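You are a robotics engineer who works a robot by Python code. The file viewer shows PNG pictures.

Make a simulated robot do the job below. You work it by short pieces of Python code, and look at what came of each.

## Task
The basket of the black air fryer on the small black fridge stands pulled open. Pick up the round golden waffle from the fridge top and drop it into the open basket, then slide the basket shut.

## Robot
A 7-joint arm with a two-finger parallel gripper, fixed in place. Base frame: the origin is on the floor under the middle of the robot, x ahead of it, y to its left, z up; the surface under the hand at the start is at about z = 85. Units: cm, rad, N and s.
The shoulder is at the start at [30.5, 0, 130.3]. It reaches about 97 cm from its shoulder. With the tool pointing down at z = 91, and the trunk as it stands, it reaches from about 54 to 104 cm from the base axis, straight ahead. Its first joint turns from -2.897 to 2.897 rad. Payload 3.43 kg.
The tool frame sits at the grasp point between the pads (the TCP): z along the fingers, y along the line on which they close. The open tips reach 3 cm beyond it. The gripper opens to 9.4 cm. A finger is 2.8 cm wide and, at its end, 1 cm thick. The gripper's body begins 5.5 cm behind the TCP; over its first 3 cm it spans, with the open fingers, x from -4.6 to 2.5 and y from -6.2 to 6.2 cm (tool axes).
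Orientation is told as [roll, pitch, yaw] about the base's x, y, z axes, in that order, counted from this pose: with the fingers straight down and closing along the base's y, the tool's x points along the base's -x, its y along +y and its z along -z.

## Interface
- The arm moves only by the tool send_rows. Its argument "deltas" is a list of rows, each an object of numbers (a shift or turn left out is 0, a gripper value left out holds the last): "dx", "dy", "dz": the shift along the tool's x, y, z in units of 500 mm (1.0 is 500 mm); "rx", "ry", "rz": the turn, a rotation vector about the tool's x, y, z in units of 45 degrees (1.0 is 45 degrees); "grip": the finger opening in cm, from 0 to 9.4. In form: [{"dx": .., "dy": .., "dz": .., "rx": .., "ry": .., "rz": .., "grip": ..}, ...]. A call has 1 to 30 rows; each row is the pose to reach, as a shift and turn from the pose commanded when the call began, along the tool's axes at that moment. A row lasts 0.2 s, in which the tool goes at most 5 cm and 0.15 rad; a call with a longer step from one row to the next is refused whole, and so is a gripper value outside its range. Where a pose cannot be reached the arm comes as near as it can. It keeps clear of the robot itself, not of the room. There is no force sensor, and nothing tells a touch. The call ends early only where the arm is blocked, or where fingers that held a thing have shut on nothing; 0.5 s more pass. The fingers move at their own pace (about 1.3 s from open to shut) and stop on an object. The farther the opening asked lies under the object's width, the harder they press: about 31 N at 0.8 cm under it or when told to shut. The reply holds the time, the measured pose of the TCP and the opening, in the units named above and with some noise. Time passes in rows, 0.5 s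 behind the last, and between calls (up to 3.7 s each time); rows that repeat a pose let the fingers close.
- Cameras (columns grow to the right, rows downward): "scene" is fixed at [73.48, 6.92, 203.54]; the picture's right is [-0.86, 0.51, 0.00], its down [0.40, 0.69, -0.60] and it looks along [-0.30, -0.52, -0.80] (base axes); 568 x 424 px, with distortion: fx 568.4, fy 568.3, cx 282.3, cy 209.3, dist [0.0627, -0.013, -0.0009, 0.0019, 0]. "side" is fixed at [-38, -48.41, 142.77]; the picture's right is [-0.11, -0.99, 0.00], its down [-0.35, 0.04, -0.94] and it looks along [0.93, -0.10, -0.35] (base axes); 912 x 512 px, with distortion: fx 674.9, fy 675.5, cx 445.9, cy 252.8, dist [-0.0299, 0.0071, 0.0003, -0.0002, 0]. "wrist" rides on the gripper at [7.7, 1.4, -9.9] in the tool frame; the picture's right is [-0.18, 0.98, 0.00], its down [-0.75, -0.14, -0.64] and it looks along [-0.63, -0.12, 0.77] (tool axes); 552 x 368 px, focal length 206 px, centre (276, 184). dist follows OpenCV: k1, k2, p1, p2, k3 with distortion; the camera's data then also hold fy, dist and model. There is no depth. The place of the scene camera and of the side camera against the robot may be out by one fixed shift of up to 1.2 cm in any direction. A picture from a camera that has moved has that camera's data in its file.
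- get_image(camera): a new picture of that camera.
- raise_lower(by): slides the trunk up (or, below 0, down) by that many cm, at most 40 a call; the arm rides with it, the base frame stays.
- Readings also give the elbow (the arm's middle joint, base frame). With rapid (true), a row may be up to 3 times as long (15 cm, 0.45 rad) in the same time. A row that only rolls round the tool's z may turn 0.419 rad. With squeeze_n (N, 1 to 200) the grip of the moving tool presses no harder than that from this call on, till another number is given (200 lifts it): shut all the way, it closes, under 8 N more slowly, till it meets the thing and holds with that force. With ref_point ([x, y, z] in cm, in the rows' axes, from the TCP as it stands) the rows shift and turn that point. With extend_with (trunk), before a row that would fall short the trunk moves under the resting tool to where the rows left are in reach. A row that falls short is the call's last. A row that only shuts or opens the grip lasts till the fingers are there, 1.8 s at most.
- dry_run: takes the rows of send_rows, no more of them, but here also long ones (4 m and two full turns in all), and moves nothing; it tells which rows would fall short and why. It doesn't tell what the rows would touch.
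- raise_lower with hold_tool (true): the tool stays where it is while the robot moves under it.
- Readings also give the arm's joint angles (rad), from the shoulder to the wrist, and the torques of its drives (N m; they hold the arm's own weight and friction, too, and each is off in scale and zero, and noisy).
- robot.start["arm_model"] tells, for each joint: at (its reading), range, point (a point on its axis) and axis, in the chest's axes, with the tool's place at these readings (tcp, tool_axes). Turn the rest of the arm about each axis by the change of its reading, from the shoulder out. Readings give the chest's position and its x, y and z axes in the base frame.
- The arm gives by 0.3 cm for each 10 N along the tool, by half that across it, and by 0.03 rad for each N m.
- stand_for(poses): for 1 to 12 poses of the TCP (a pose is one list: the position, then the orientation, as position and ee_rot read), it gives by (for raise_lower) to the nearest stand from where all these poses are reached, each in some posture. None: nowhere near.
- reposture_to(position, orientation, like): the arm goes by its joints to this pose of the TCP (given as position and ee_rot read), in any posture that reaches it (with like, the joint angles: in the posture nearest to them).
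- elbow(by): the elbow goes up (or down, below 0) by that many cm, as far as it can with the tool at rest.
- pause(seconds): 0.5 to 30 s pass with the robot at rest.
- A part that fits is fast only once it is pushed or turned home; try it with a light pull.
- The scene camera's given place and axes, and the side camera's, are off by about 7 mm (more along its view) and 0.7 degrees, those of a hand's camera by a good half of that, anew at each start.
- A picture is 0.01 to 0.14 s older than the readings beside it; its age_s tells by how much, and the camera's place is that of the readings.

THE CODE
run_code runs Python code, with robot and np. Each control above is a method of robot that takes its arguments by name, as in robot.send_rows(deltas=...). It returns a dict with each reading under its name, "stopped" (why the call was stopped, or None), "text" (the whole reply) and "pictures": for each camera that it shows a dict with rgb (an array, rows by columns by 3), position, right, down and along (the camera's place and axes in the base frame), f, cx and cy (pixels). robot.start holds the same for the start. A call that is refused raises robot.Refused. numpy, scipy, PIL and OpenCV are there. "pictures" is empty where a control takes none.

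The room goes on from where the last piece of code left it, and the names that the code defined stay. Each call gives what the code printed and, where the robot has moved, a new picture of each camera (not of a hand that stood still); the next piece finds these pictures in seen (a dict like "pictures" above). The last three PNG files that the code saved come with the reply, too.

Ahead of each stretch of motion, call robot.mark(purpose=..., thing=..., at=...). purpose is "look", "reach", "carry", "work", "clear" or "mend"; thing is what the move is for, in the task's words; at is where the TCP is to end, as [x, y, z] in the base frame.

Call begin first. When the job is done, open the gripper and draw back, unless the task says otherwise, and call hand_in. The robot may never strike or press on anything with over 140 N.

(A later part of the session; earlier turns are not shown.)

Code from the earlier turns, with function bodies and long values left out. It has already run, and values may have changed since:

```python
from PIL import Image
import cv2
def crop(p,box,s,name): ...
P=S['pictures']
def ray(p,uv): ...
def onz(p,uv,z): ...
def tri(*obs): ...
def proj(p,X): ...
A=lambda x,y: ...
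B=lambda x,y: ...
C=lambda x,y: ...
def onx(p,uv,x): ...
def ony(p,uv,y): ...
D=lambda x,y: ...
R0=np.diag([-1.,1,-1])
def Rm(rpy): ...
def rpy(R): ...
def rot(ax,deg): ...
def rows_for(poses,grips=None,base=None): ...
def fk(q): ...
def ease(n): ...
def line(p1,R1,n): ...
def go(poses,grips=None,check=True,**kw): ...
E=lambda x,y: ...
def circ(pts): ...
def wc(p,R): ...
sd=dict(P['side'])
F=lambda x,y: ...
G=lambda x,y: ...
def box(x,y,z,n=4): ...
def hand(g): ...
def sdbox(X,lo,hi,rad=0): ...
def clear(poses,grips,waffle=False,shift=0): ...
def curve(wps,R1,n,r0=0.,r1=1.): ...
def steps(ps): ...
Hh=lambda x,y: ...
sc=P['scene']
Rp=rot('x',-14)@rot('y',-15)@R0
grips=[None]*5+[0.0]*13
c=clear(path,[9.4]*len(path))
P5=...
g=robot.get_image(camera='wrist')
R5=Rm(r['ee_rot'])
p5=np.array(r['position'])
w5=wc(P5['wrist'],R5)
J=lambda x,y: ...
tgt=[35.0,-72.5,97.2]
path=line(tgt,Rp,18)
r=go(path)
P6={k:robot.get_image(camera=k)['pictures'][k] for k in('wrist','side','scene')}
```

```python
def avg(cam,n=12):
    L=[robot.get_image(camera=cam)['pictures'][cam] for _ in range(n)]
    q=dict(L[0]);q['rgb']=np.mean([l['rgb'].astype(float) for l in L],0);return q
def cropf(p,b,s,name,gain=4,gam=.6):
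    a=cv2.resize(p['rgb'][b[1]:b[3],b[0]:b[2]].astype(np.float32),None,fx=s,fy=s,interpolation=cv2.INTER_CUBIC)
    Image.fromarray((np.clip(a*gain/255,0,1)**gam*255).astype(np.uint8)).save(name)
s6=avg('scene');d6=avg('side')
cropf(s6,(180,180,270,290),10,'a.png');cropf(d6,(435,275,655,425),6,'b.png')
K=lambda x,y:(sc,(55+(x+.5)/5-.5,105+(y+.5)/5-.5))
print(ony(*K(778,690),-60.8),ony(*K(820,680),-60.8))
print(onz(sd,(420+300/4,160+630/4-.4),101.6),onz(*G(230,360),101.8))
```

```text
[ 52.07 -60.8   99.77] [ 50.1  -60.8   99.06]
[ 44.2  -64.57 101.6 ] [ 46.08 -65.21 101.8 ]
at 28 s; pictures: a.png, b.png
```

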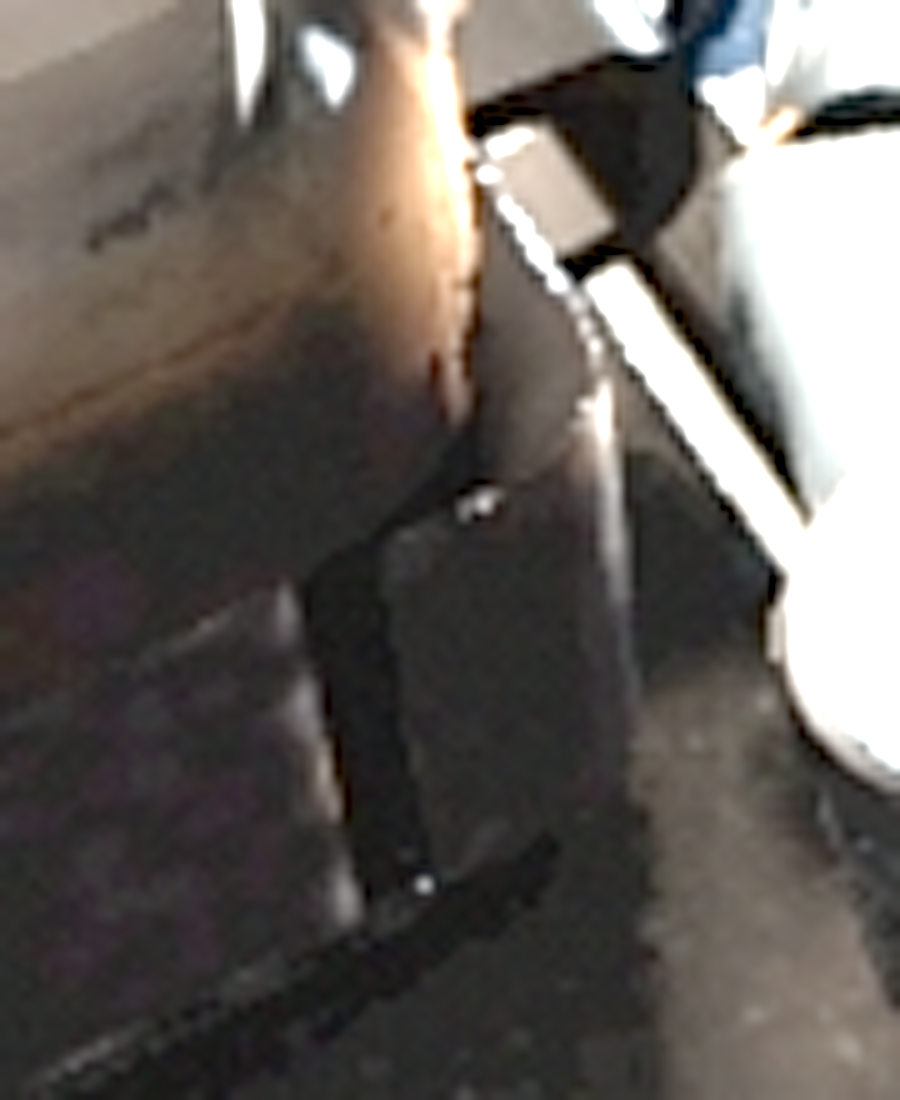

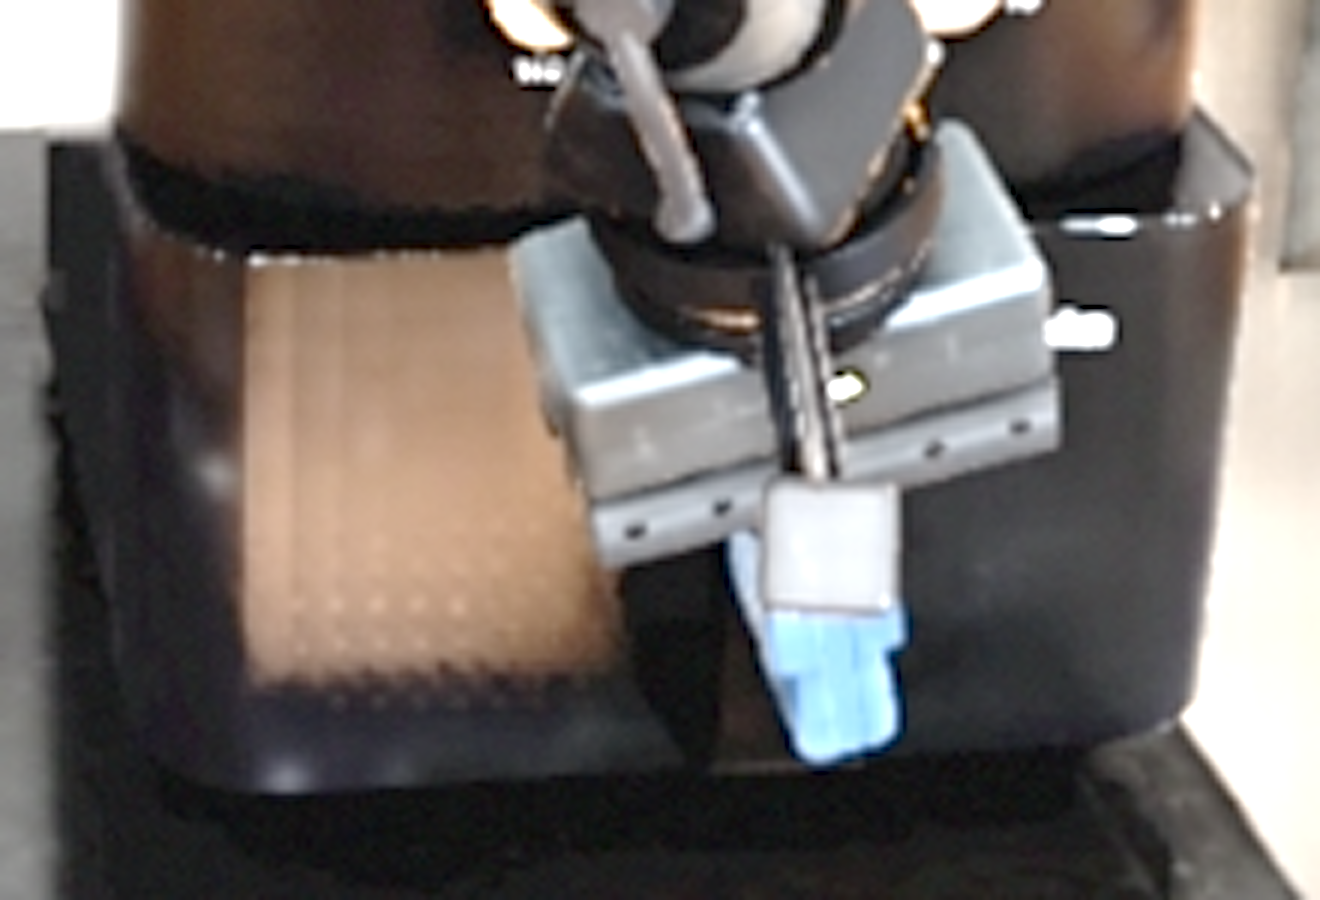

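```python
tgt=[37.1,-72.5,97.2]
robot.mark(purpose='work',thing='air fryer basket',at=tgt)
r=go(line(tgt,Rp,6))
s7=avg('scene');d7=avg('side')
cropf(s7,(180,180,270,290),10,'a.png');cropf(d7,(435,275,655,425),6,'b.png')
def shift(a,b,bx):
    f=lambda p:np.ascontiguousarray(p['rgb'][bx[1]:bx[3],bx[0]:bx[2]].astype(np.float32).mean(2))
    W=np.eye(2,3,dtype=np.float32);cv2.findTransformECC(f(a),f(b),W,cv2.MOTION_TRANSLATION);return W[:,2]
print('fryer shift px',shift(P['scene'],s6,(75,122,200,175)),shift(s6,s7,(75,122,200,175)))
```

```text
time_s: 29.7
position: [36.32, -72.5, 97.31]
ee_rot: [-0.25, -0.242, 0.056]
grip_width: 0.0
joint angles: [1.035, 1.37, 1.613, 1.096, -1.061, -1.388, -2.225]
joint torques: [-7.55, 30.3, -9.95, -3.11, 2.36, -1.58, 0.19]
elbow: [47.27, -35.7, 122.09]
joints allow a turn about the tool's z of: [5.236, -0.873]
trunk travel left (down, up): [-41.8, 7.2]
chest position: [30.45, -0.12, 130.08]
chest axes: [[1.0, -0.0002, -0.0009], [0.0002, 1.0, 0.0011], [0.0009, -0.0011, 1.0]]
stopped None cmd [ 37.1 -72.5  97.2] [-0.253, -0.254, 0.065]
fryer shift px [0.01 0.  ] [-0.02  0.01]
at 30 s; pictures: scene, wrist, side, a.png, b.png
```

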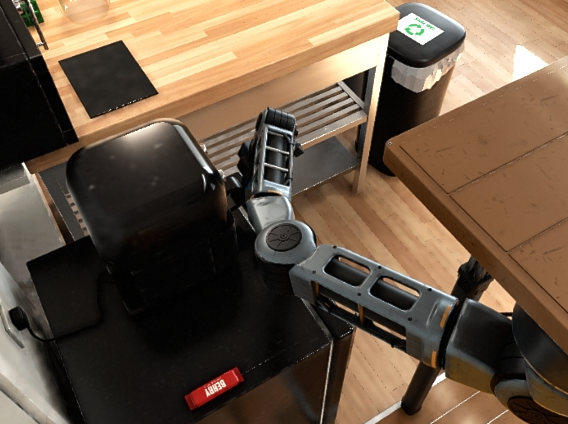

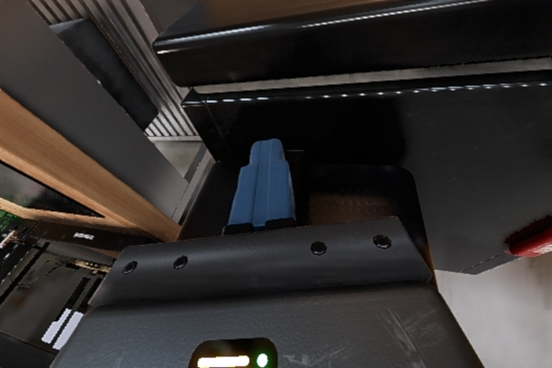

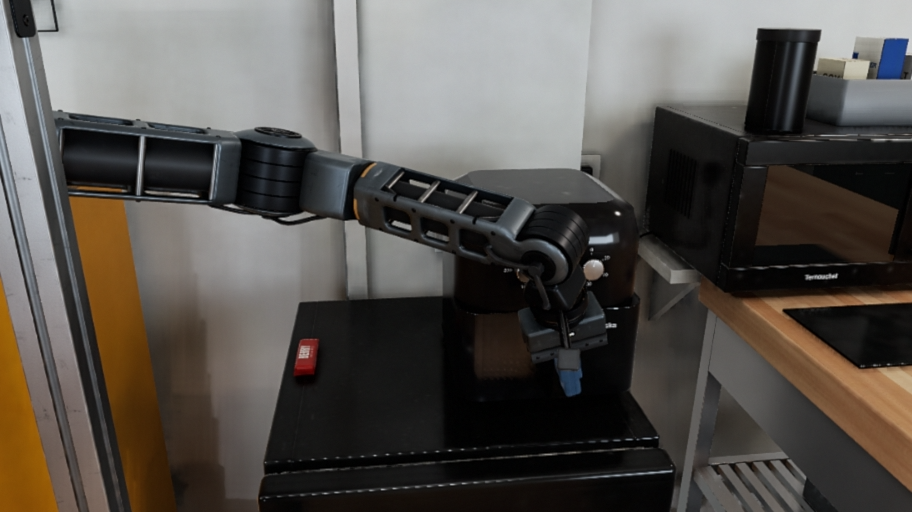

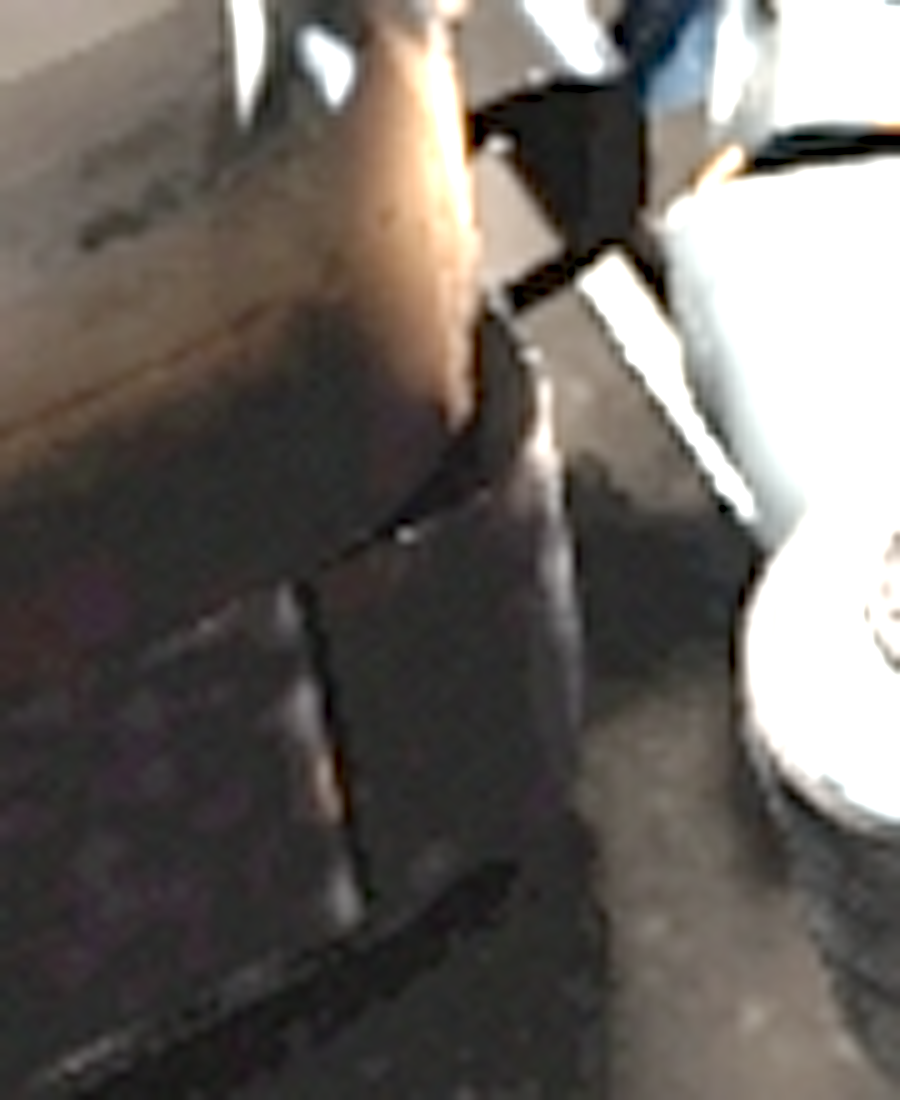

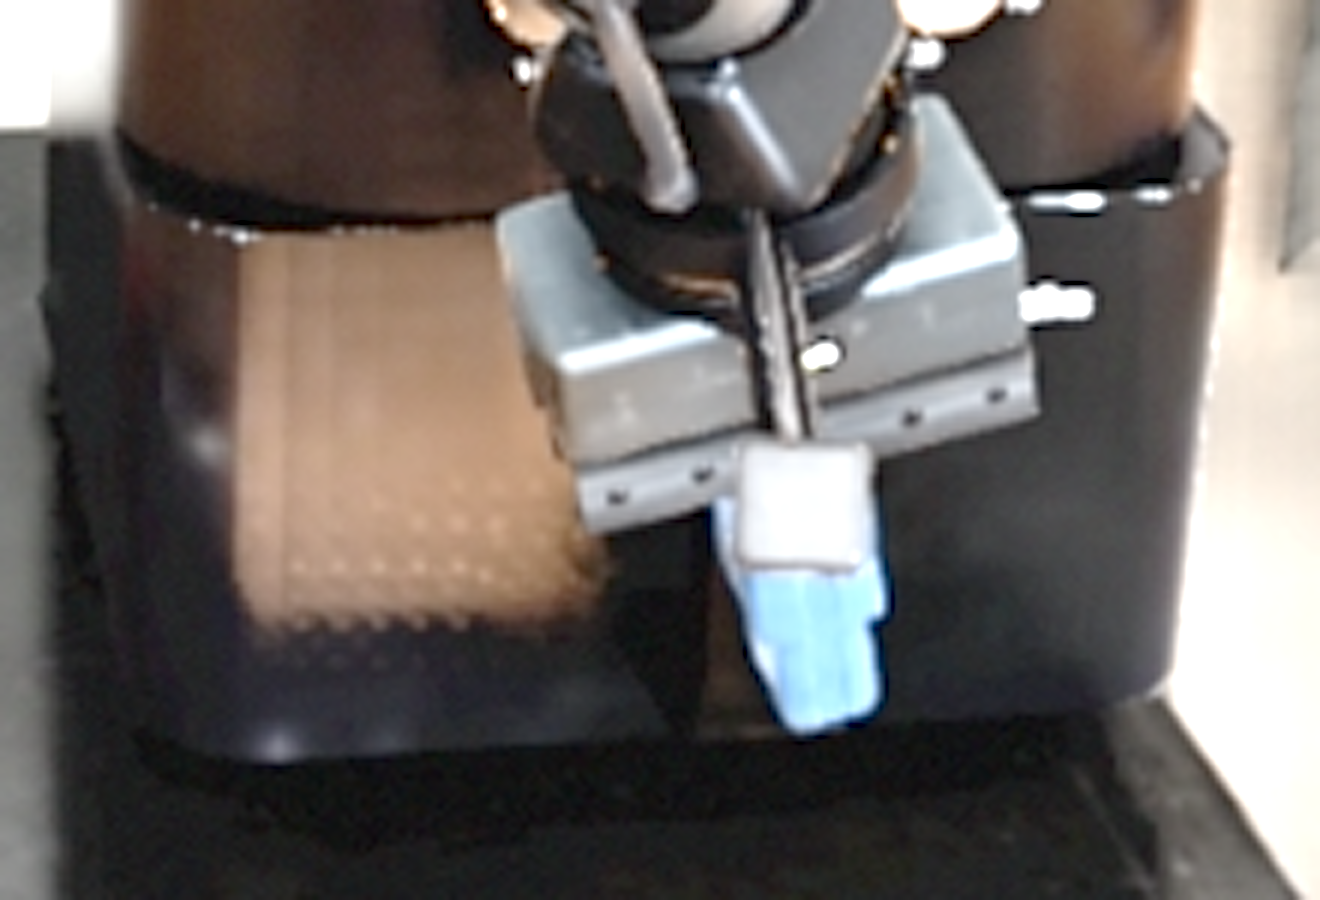

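```python
tgt=[37.8,-72.5,97.2]
robot.mark(purpose='work',thing='air fryer basket',at=[36.6,-72.5,97.2])
r=go(line(tgt,Rp,3))
s8=avg('scene');d8=avg('side')
cropf(s8,(180,180,270,290),10,'a.png');cropf(d8,(435,275,655,425),6,'b.png')
print('fryer shift px',shift(s7,s8,(75,122,200,175)))
print('basket shift px side',shift(d7,d8,(460,308,510,322)),'scene',shift(s7,s8,(229,212,240,240)))
```

```text
time_s: 30.4
position: [36.5, -72.61, 97.4]
ee_rot: [-0.248, -0.232, 0.049]
grip_width: 0.0
joint angles: [1.028, 1.367, 1.607, 1.1, -1.066, -1.382, -2.217]
joint torques: [-16.33, 31.76, -8.22, -8.54, 4.48, -3.28, 0.18]
elbow: [47.62, -35.94, 122.08]
joints allow a turn about the tool's z of: [5.236, -0.873]
trunk travel left (down, up): [-41.8, 7.2]
chest position: [30.41, -0.12, 130.1]
chest axes: [[1.0, -0.0002, -0.0005], [0.0002, 1.0, 0.0011], [0.0005, -0.0011, 1.0]]
stopped None cmd [ 37.8 -72.5  97.2] [-0.253, -0.254, 0.065]
fryer shift px [ 0. -0.]
basket shift px side [-0.01 -0.02] scene [-0.    0.01]
at 30 s; pictures: scene, wrist, side, a.png, b.png
```

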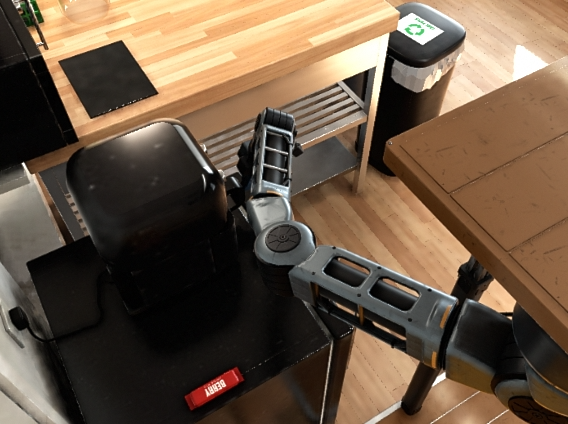

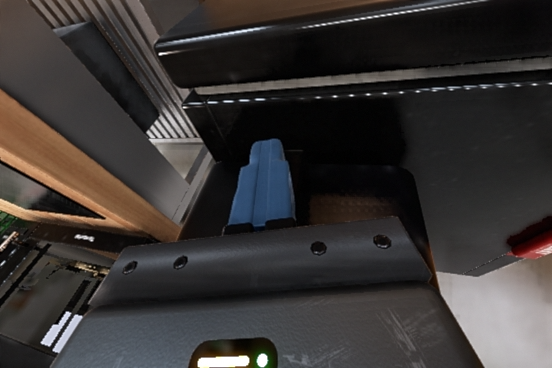

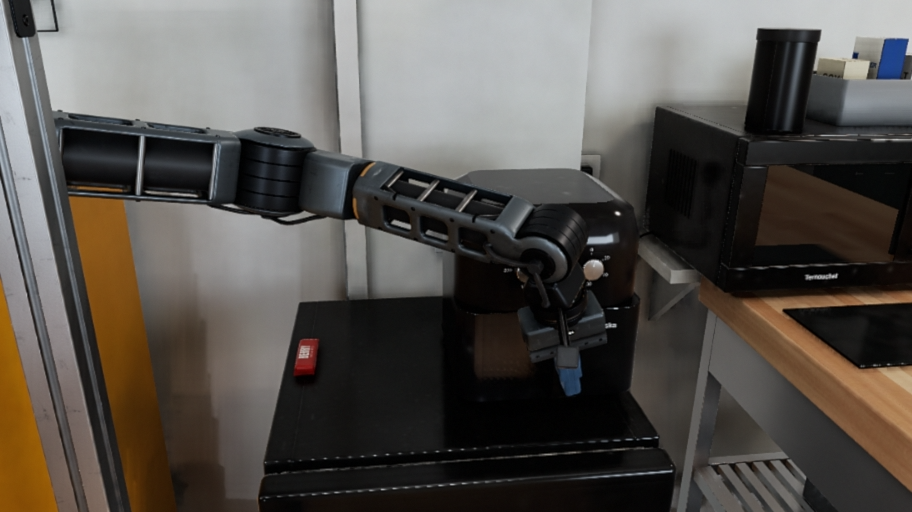

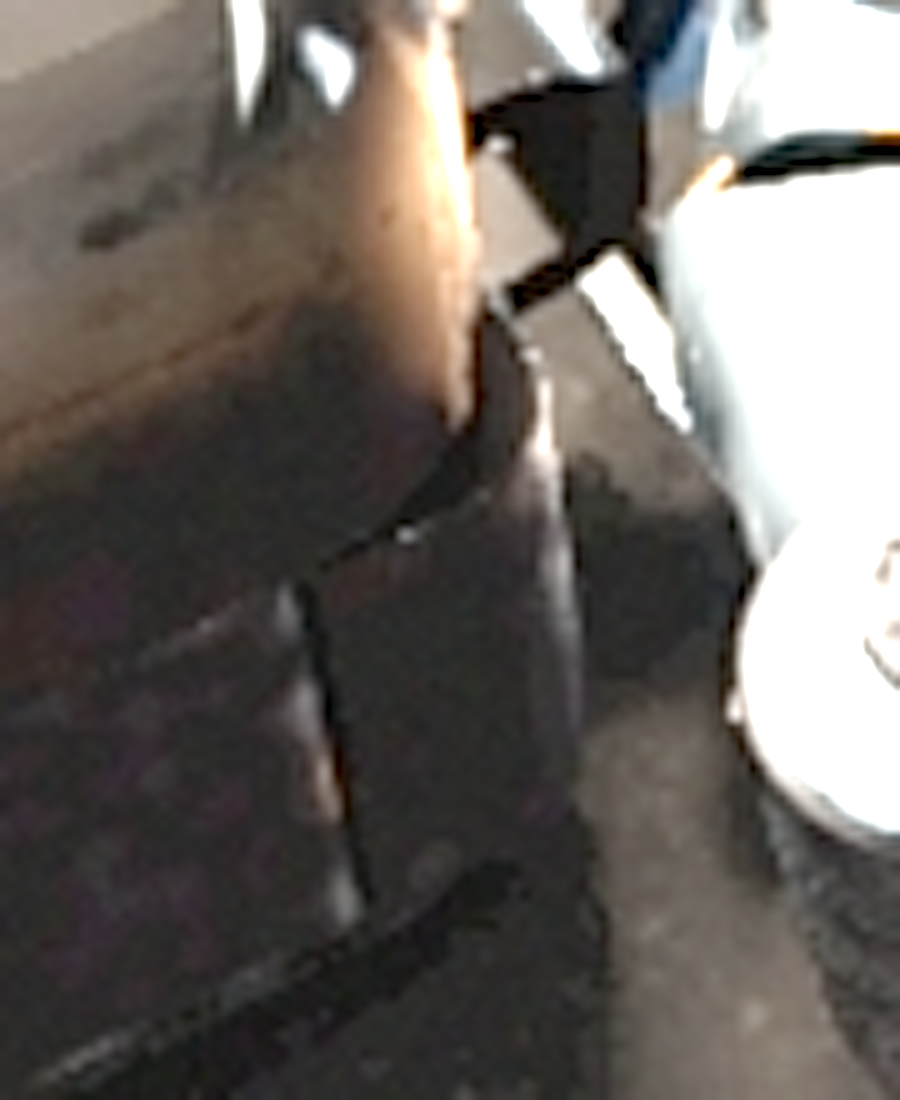

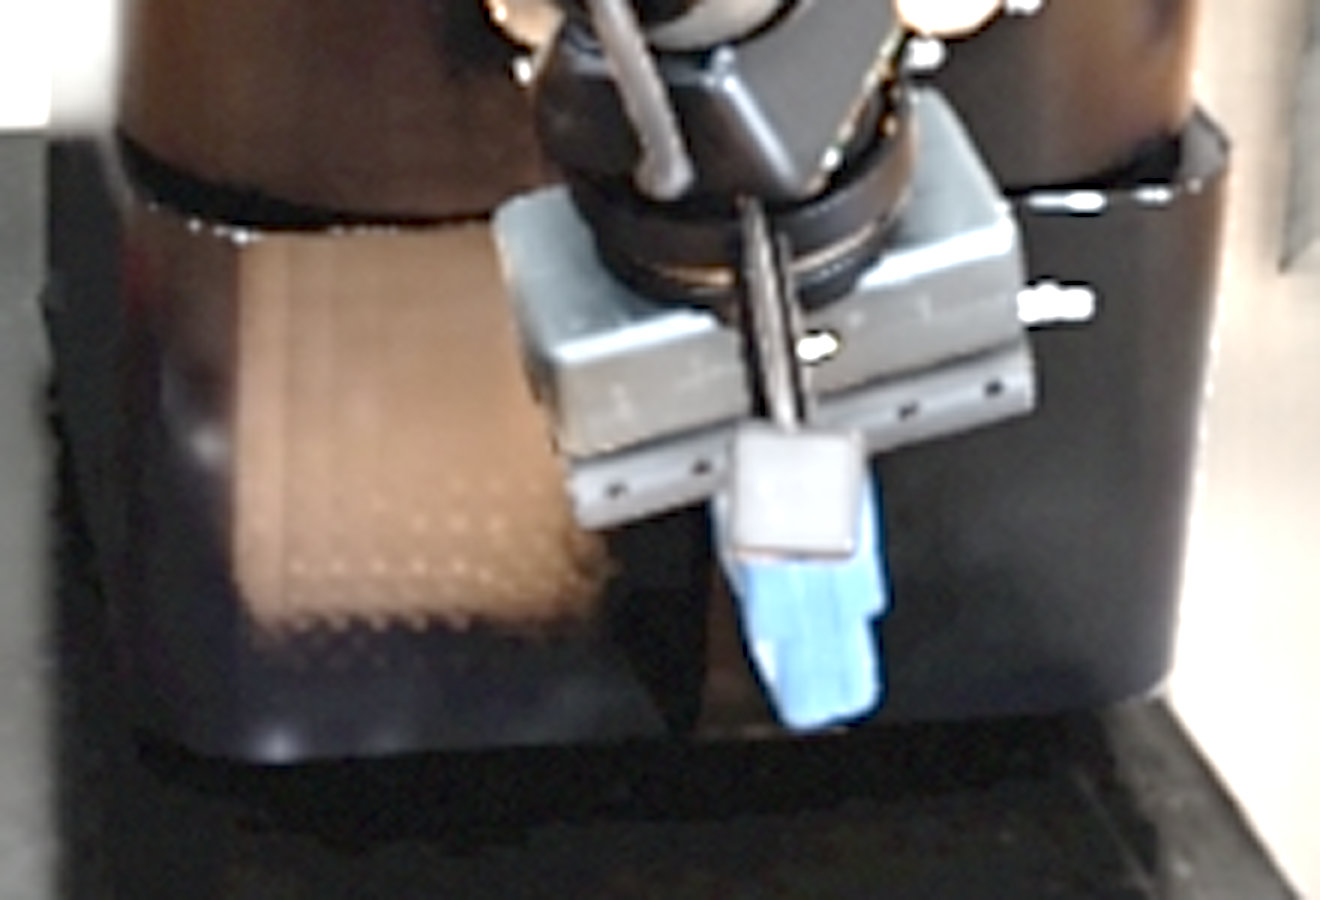

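```python
tgt=[25,-58,113]
path=curve([[32.5,-72.3,97.8],[28,-68,103]  ,tgt],Rp,12)
print(steps(path))
robot.mark(purpose='clear',thing='air fryer basket',at=tgt)
r=go(path,[None]*4+[9.4]*8,squeeze_n=200)
s9=avg('scene');d9=avg('side')
cropf(s9,(180,180,270,290),10,'a.png');cropf(d9,(420,160,700,440),4,'b.png',gain=1.6)
print('fryer shift px',shift(P['scene'],s9,(75,122,200,175)))
print('basket shift px scene',shift(s8,s9,(229,212,240,240)))
```

```text
(np.float64(3.4495384420495805), 2.7109473290062064e-17)
time_s: 33.7
position: [24.78, -58.02, 113.17]
ee_rot: [-0.25, -0.254, 0.062]
grip_width: 9.41
joint angles: [0.962, 1.531, 1.473, 1.768, -1.218, -1.813, -2.7]
joint torques: [2.19, 22.44, -13.47, 0.92, 0.32, -0.17, 0.12]
elbow: [50.6, -35.34, 128.91]
joints allow a turn about the tool's z of: [5.76, -0.349]
trunk travel left (down, up): [-41.8, 7.2]
chest position: [30.5, -0.09, 130.03]
chest axes: [[1.0, 0.0, -0.0011], [0.0, 1.0, 0.001], [0.0011, -0.001, 1.0]]
stopped None cmd [ 25. -58. 113.] [-0.253, -0.254, 0.065]
fryer shift px [-0.01  0.  ]
basket shift px scene [-0.26 -0.36]
at 34 s; pictures: scene, wrist, side, a.png, b.png
```

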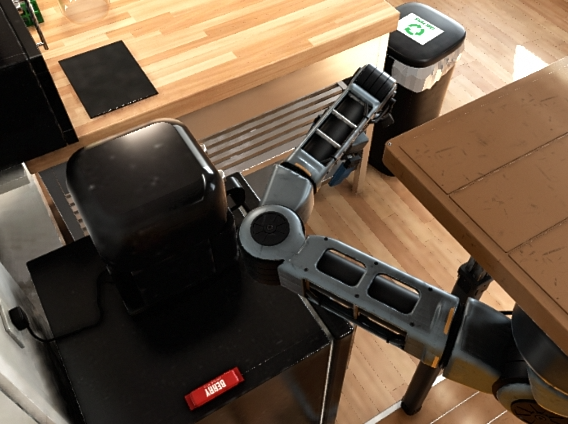

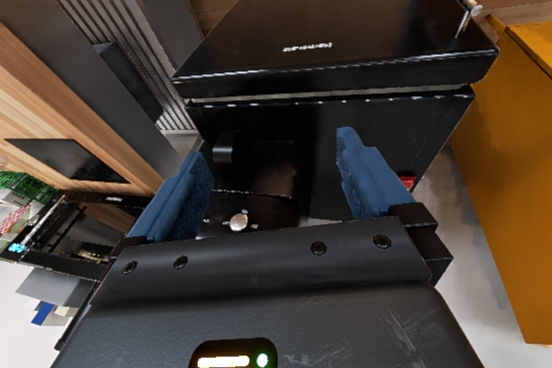

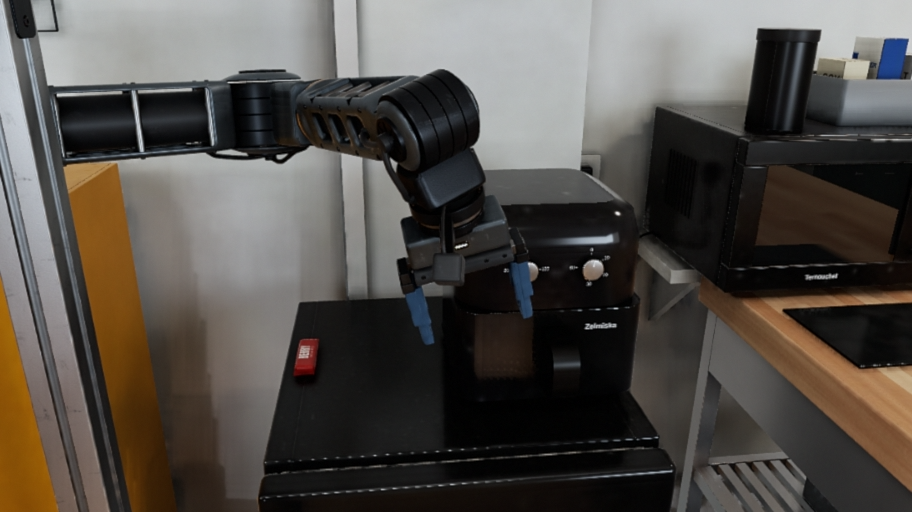

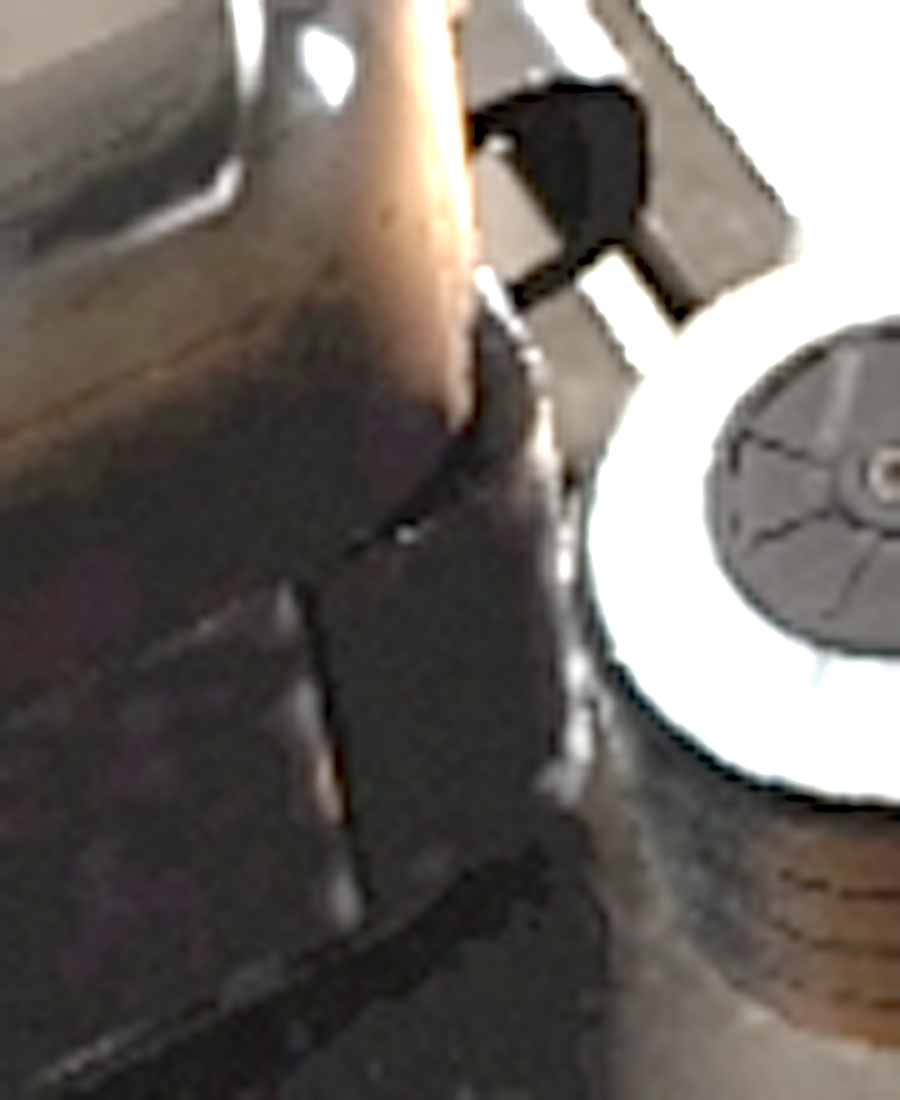

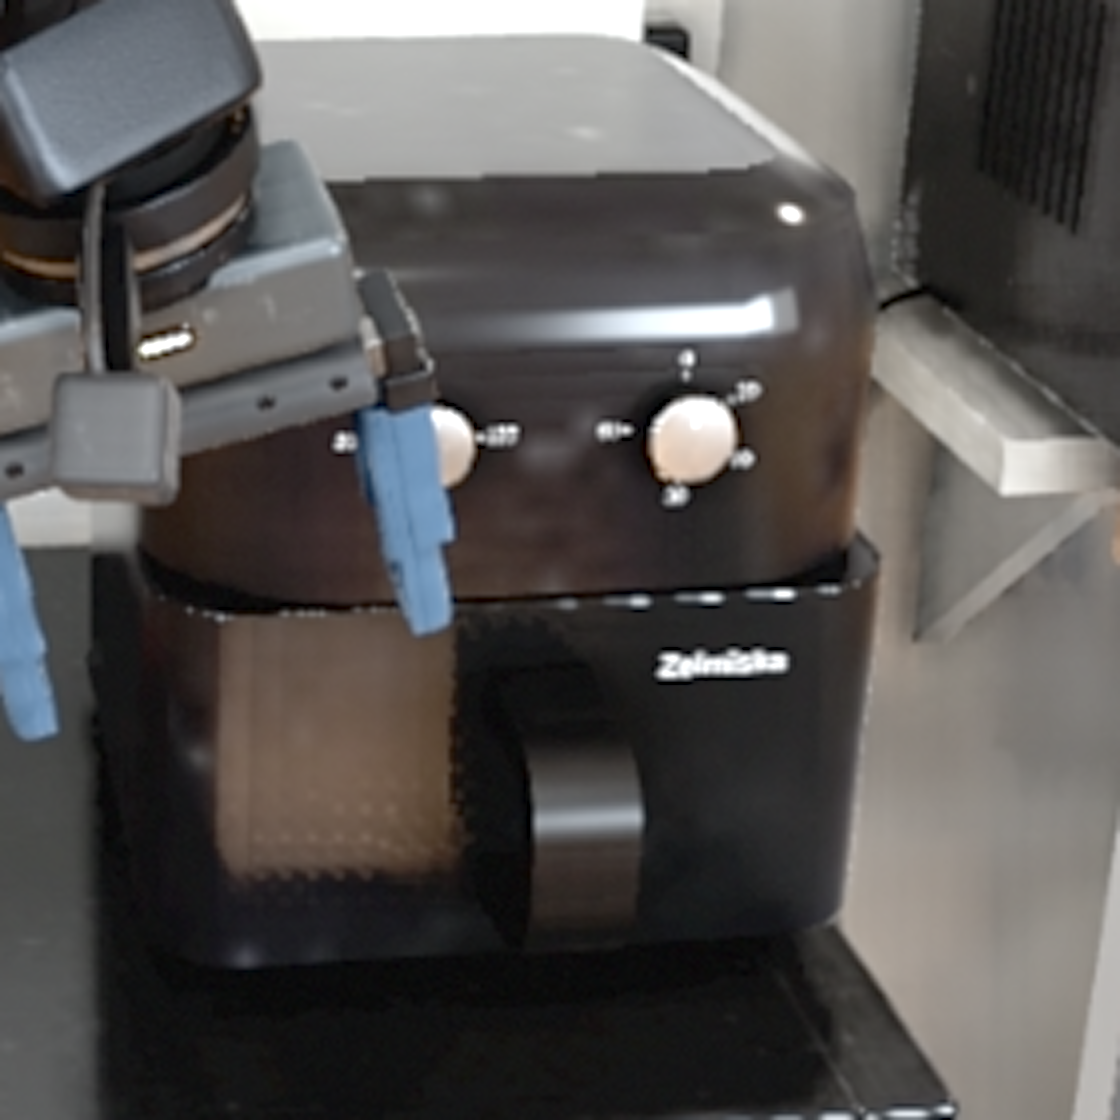

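Request:
hand_in()

```text
Handed in.
```

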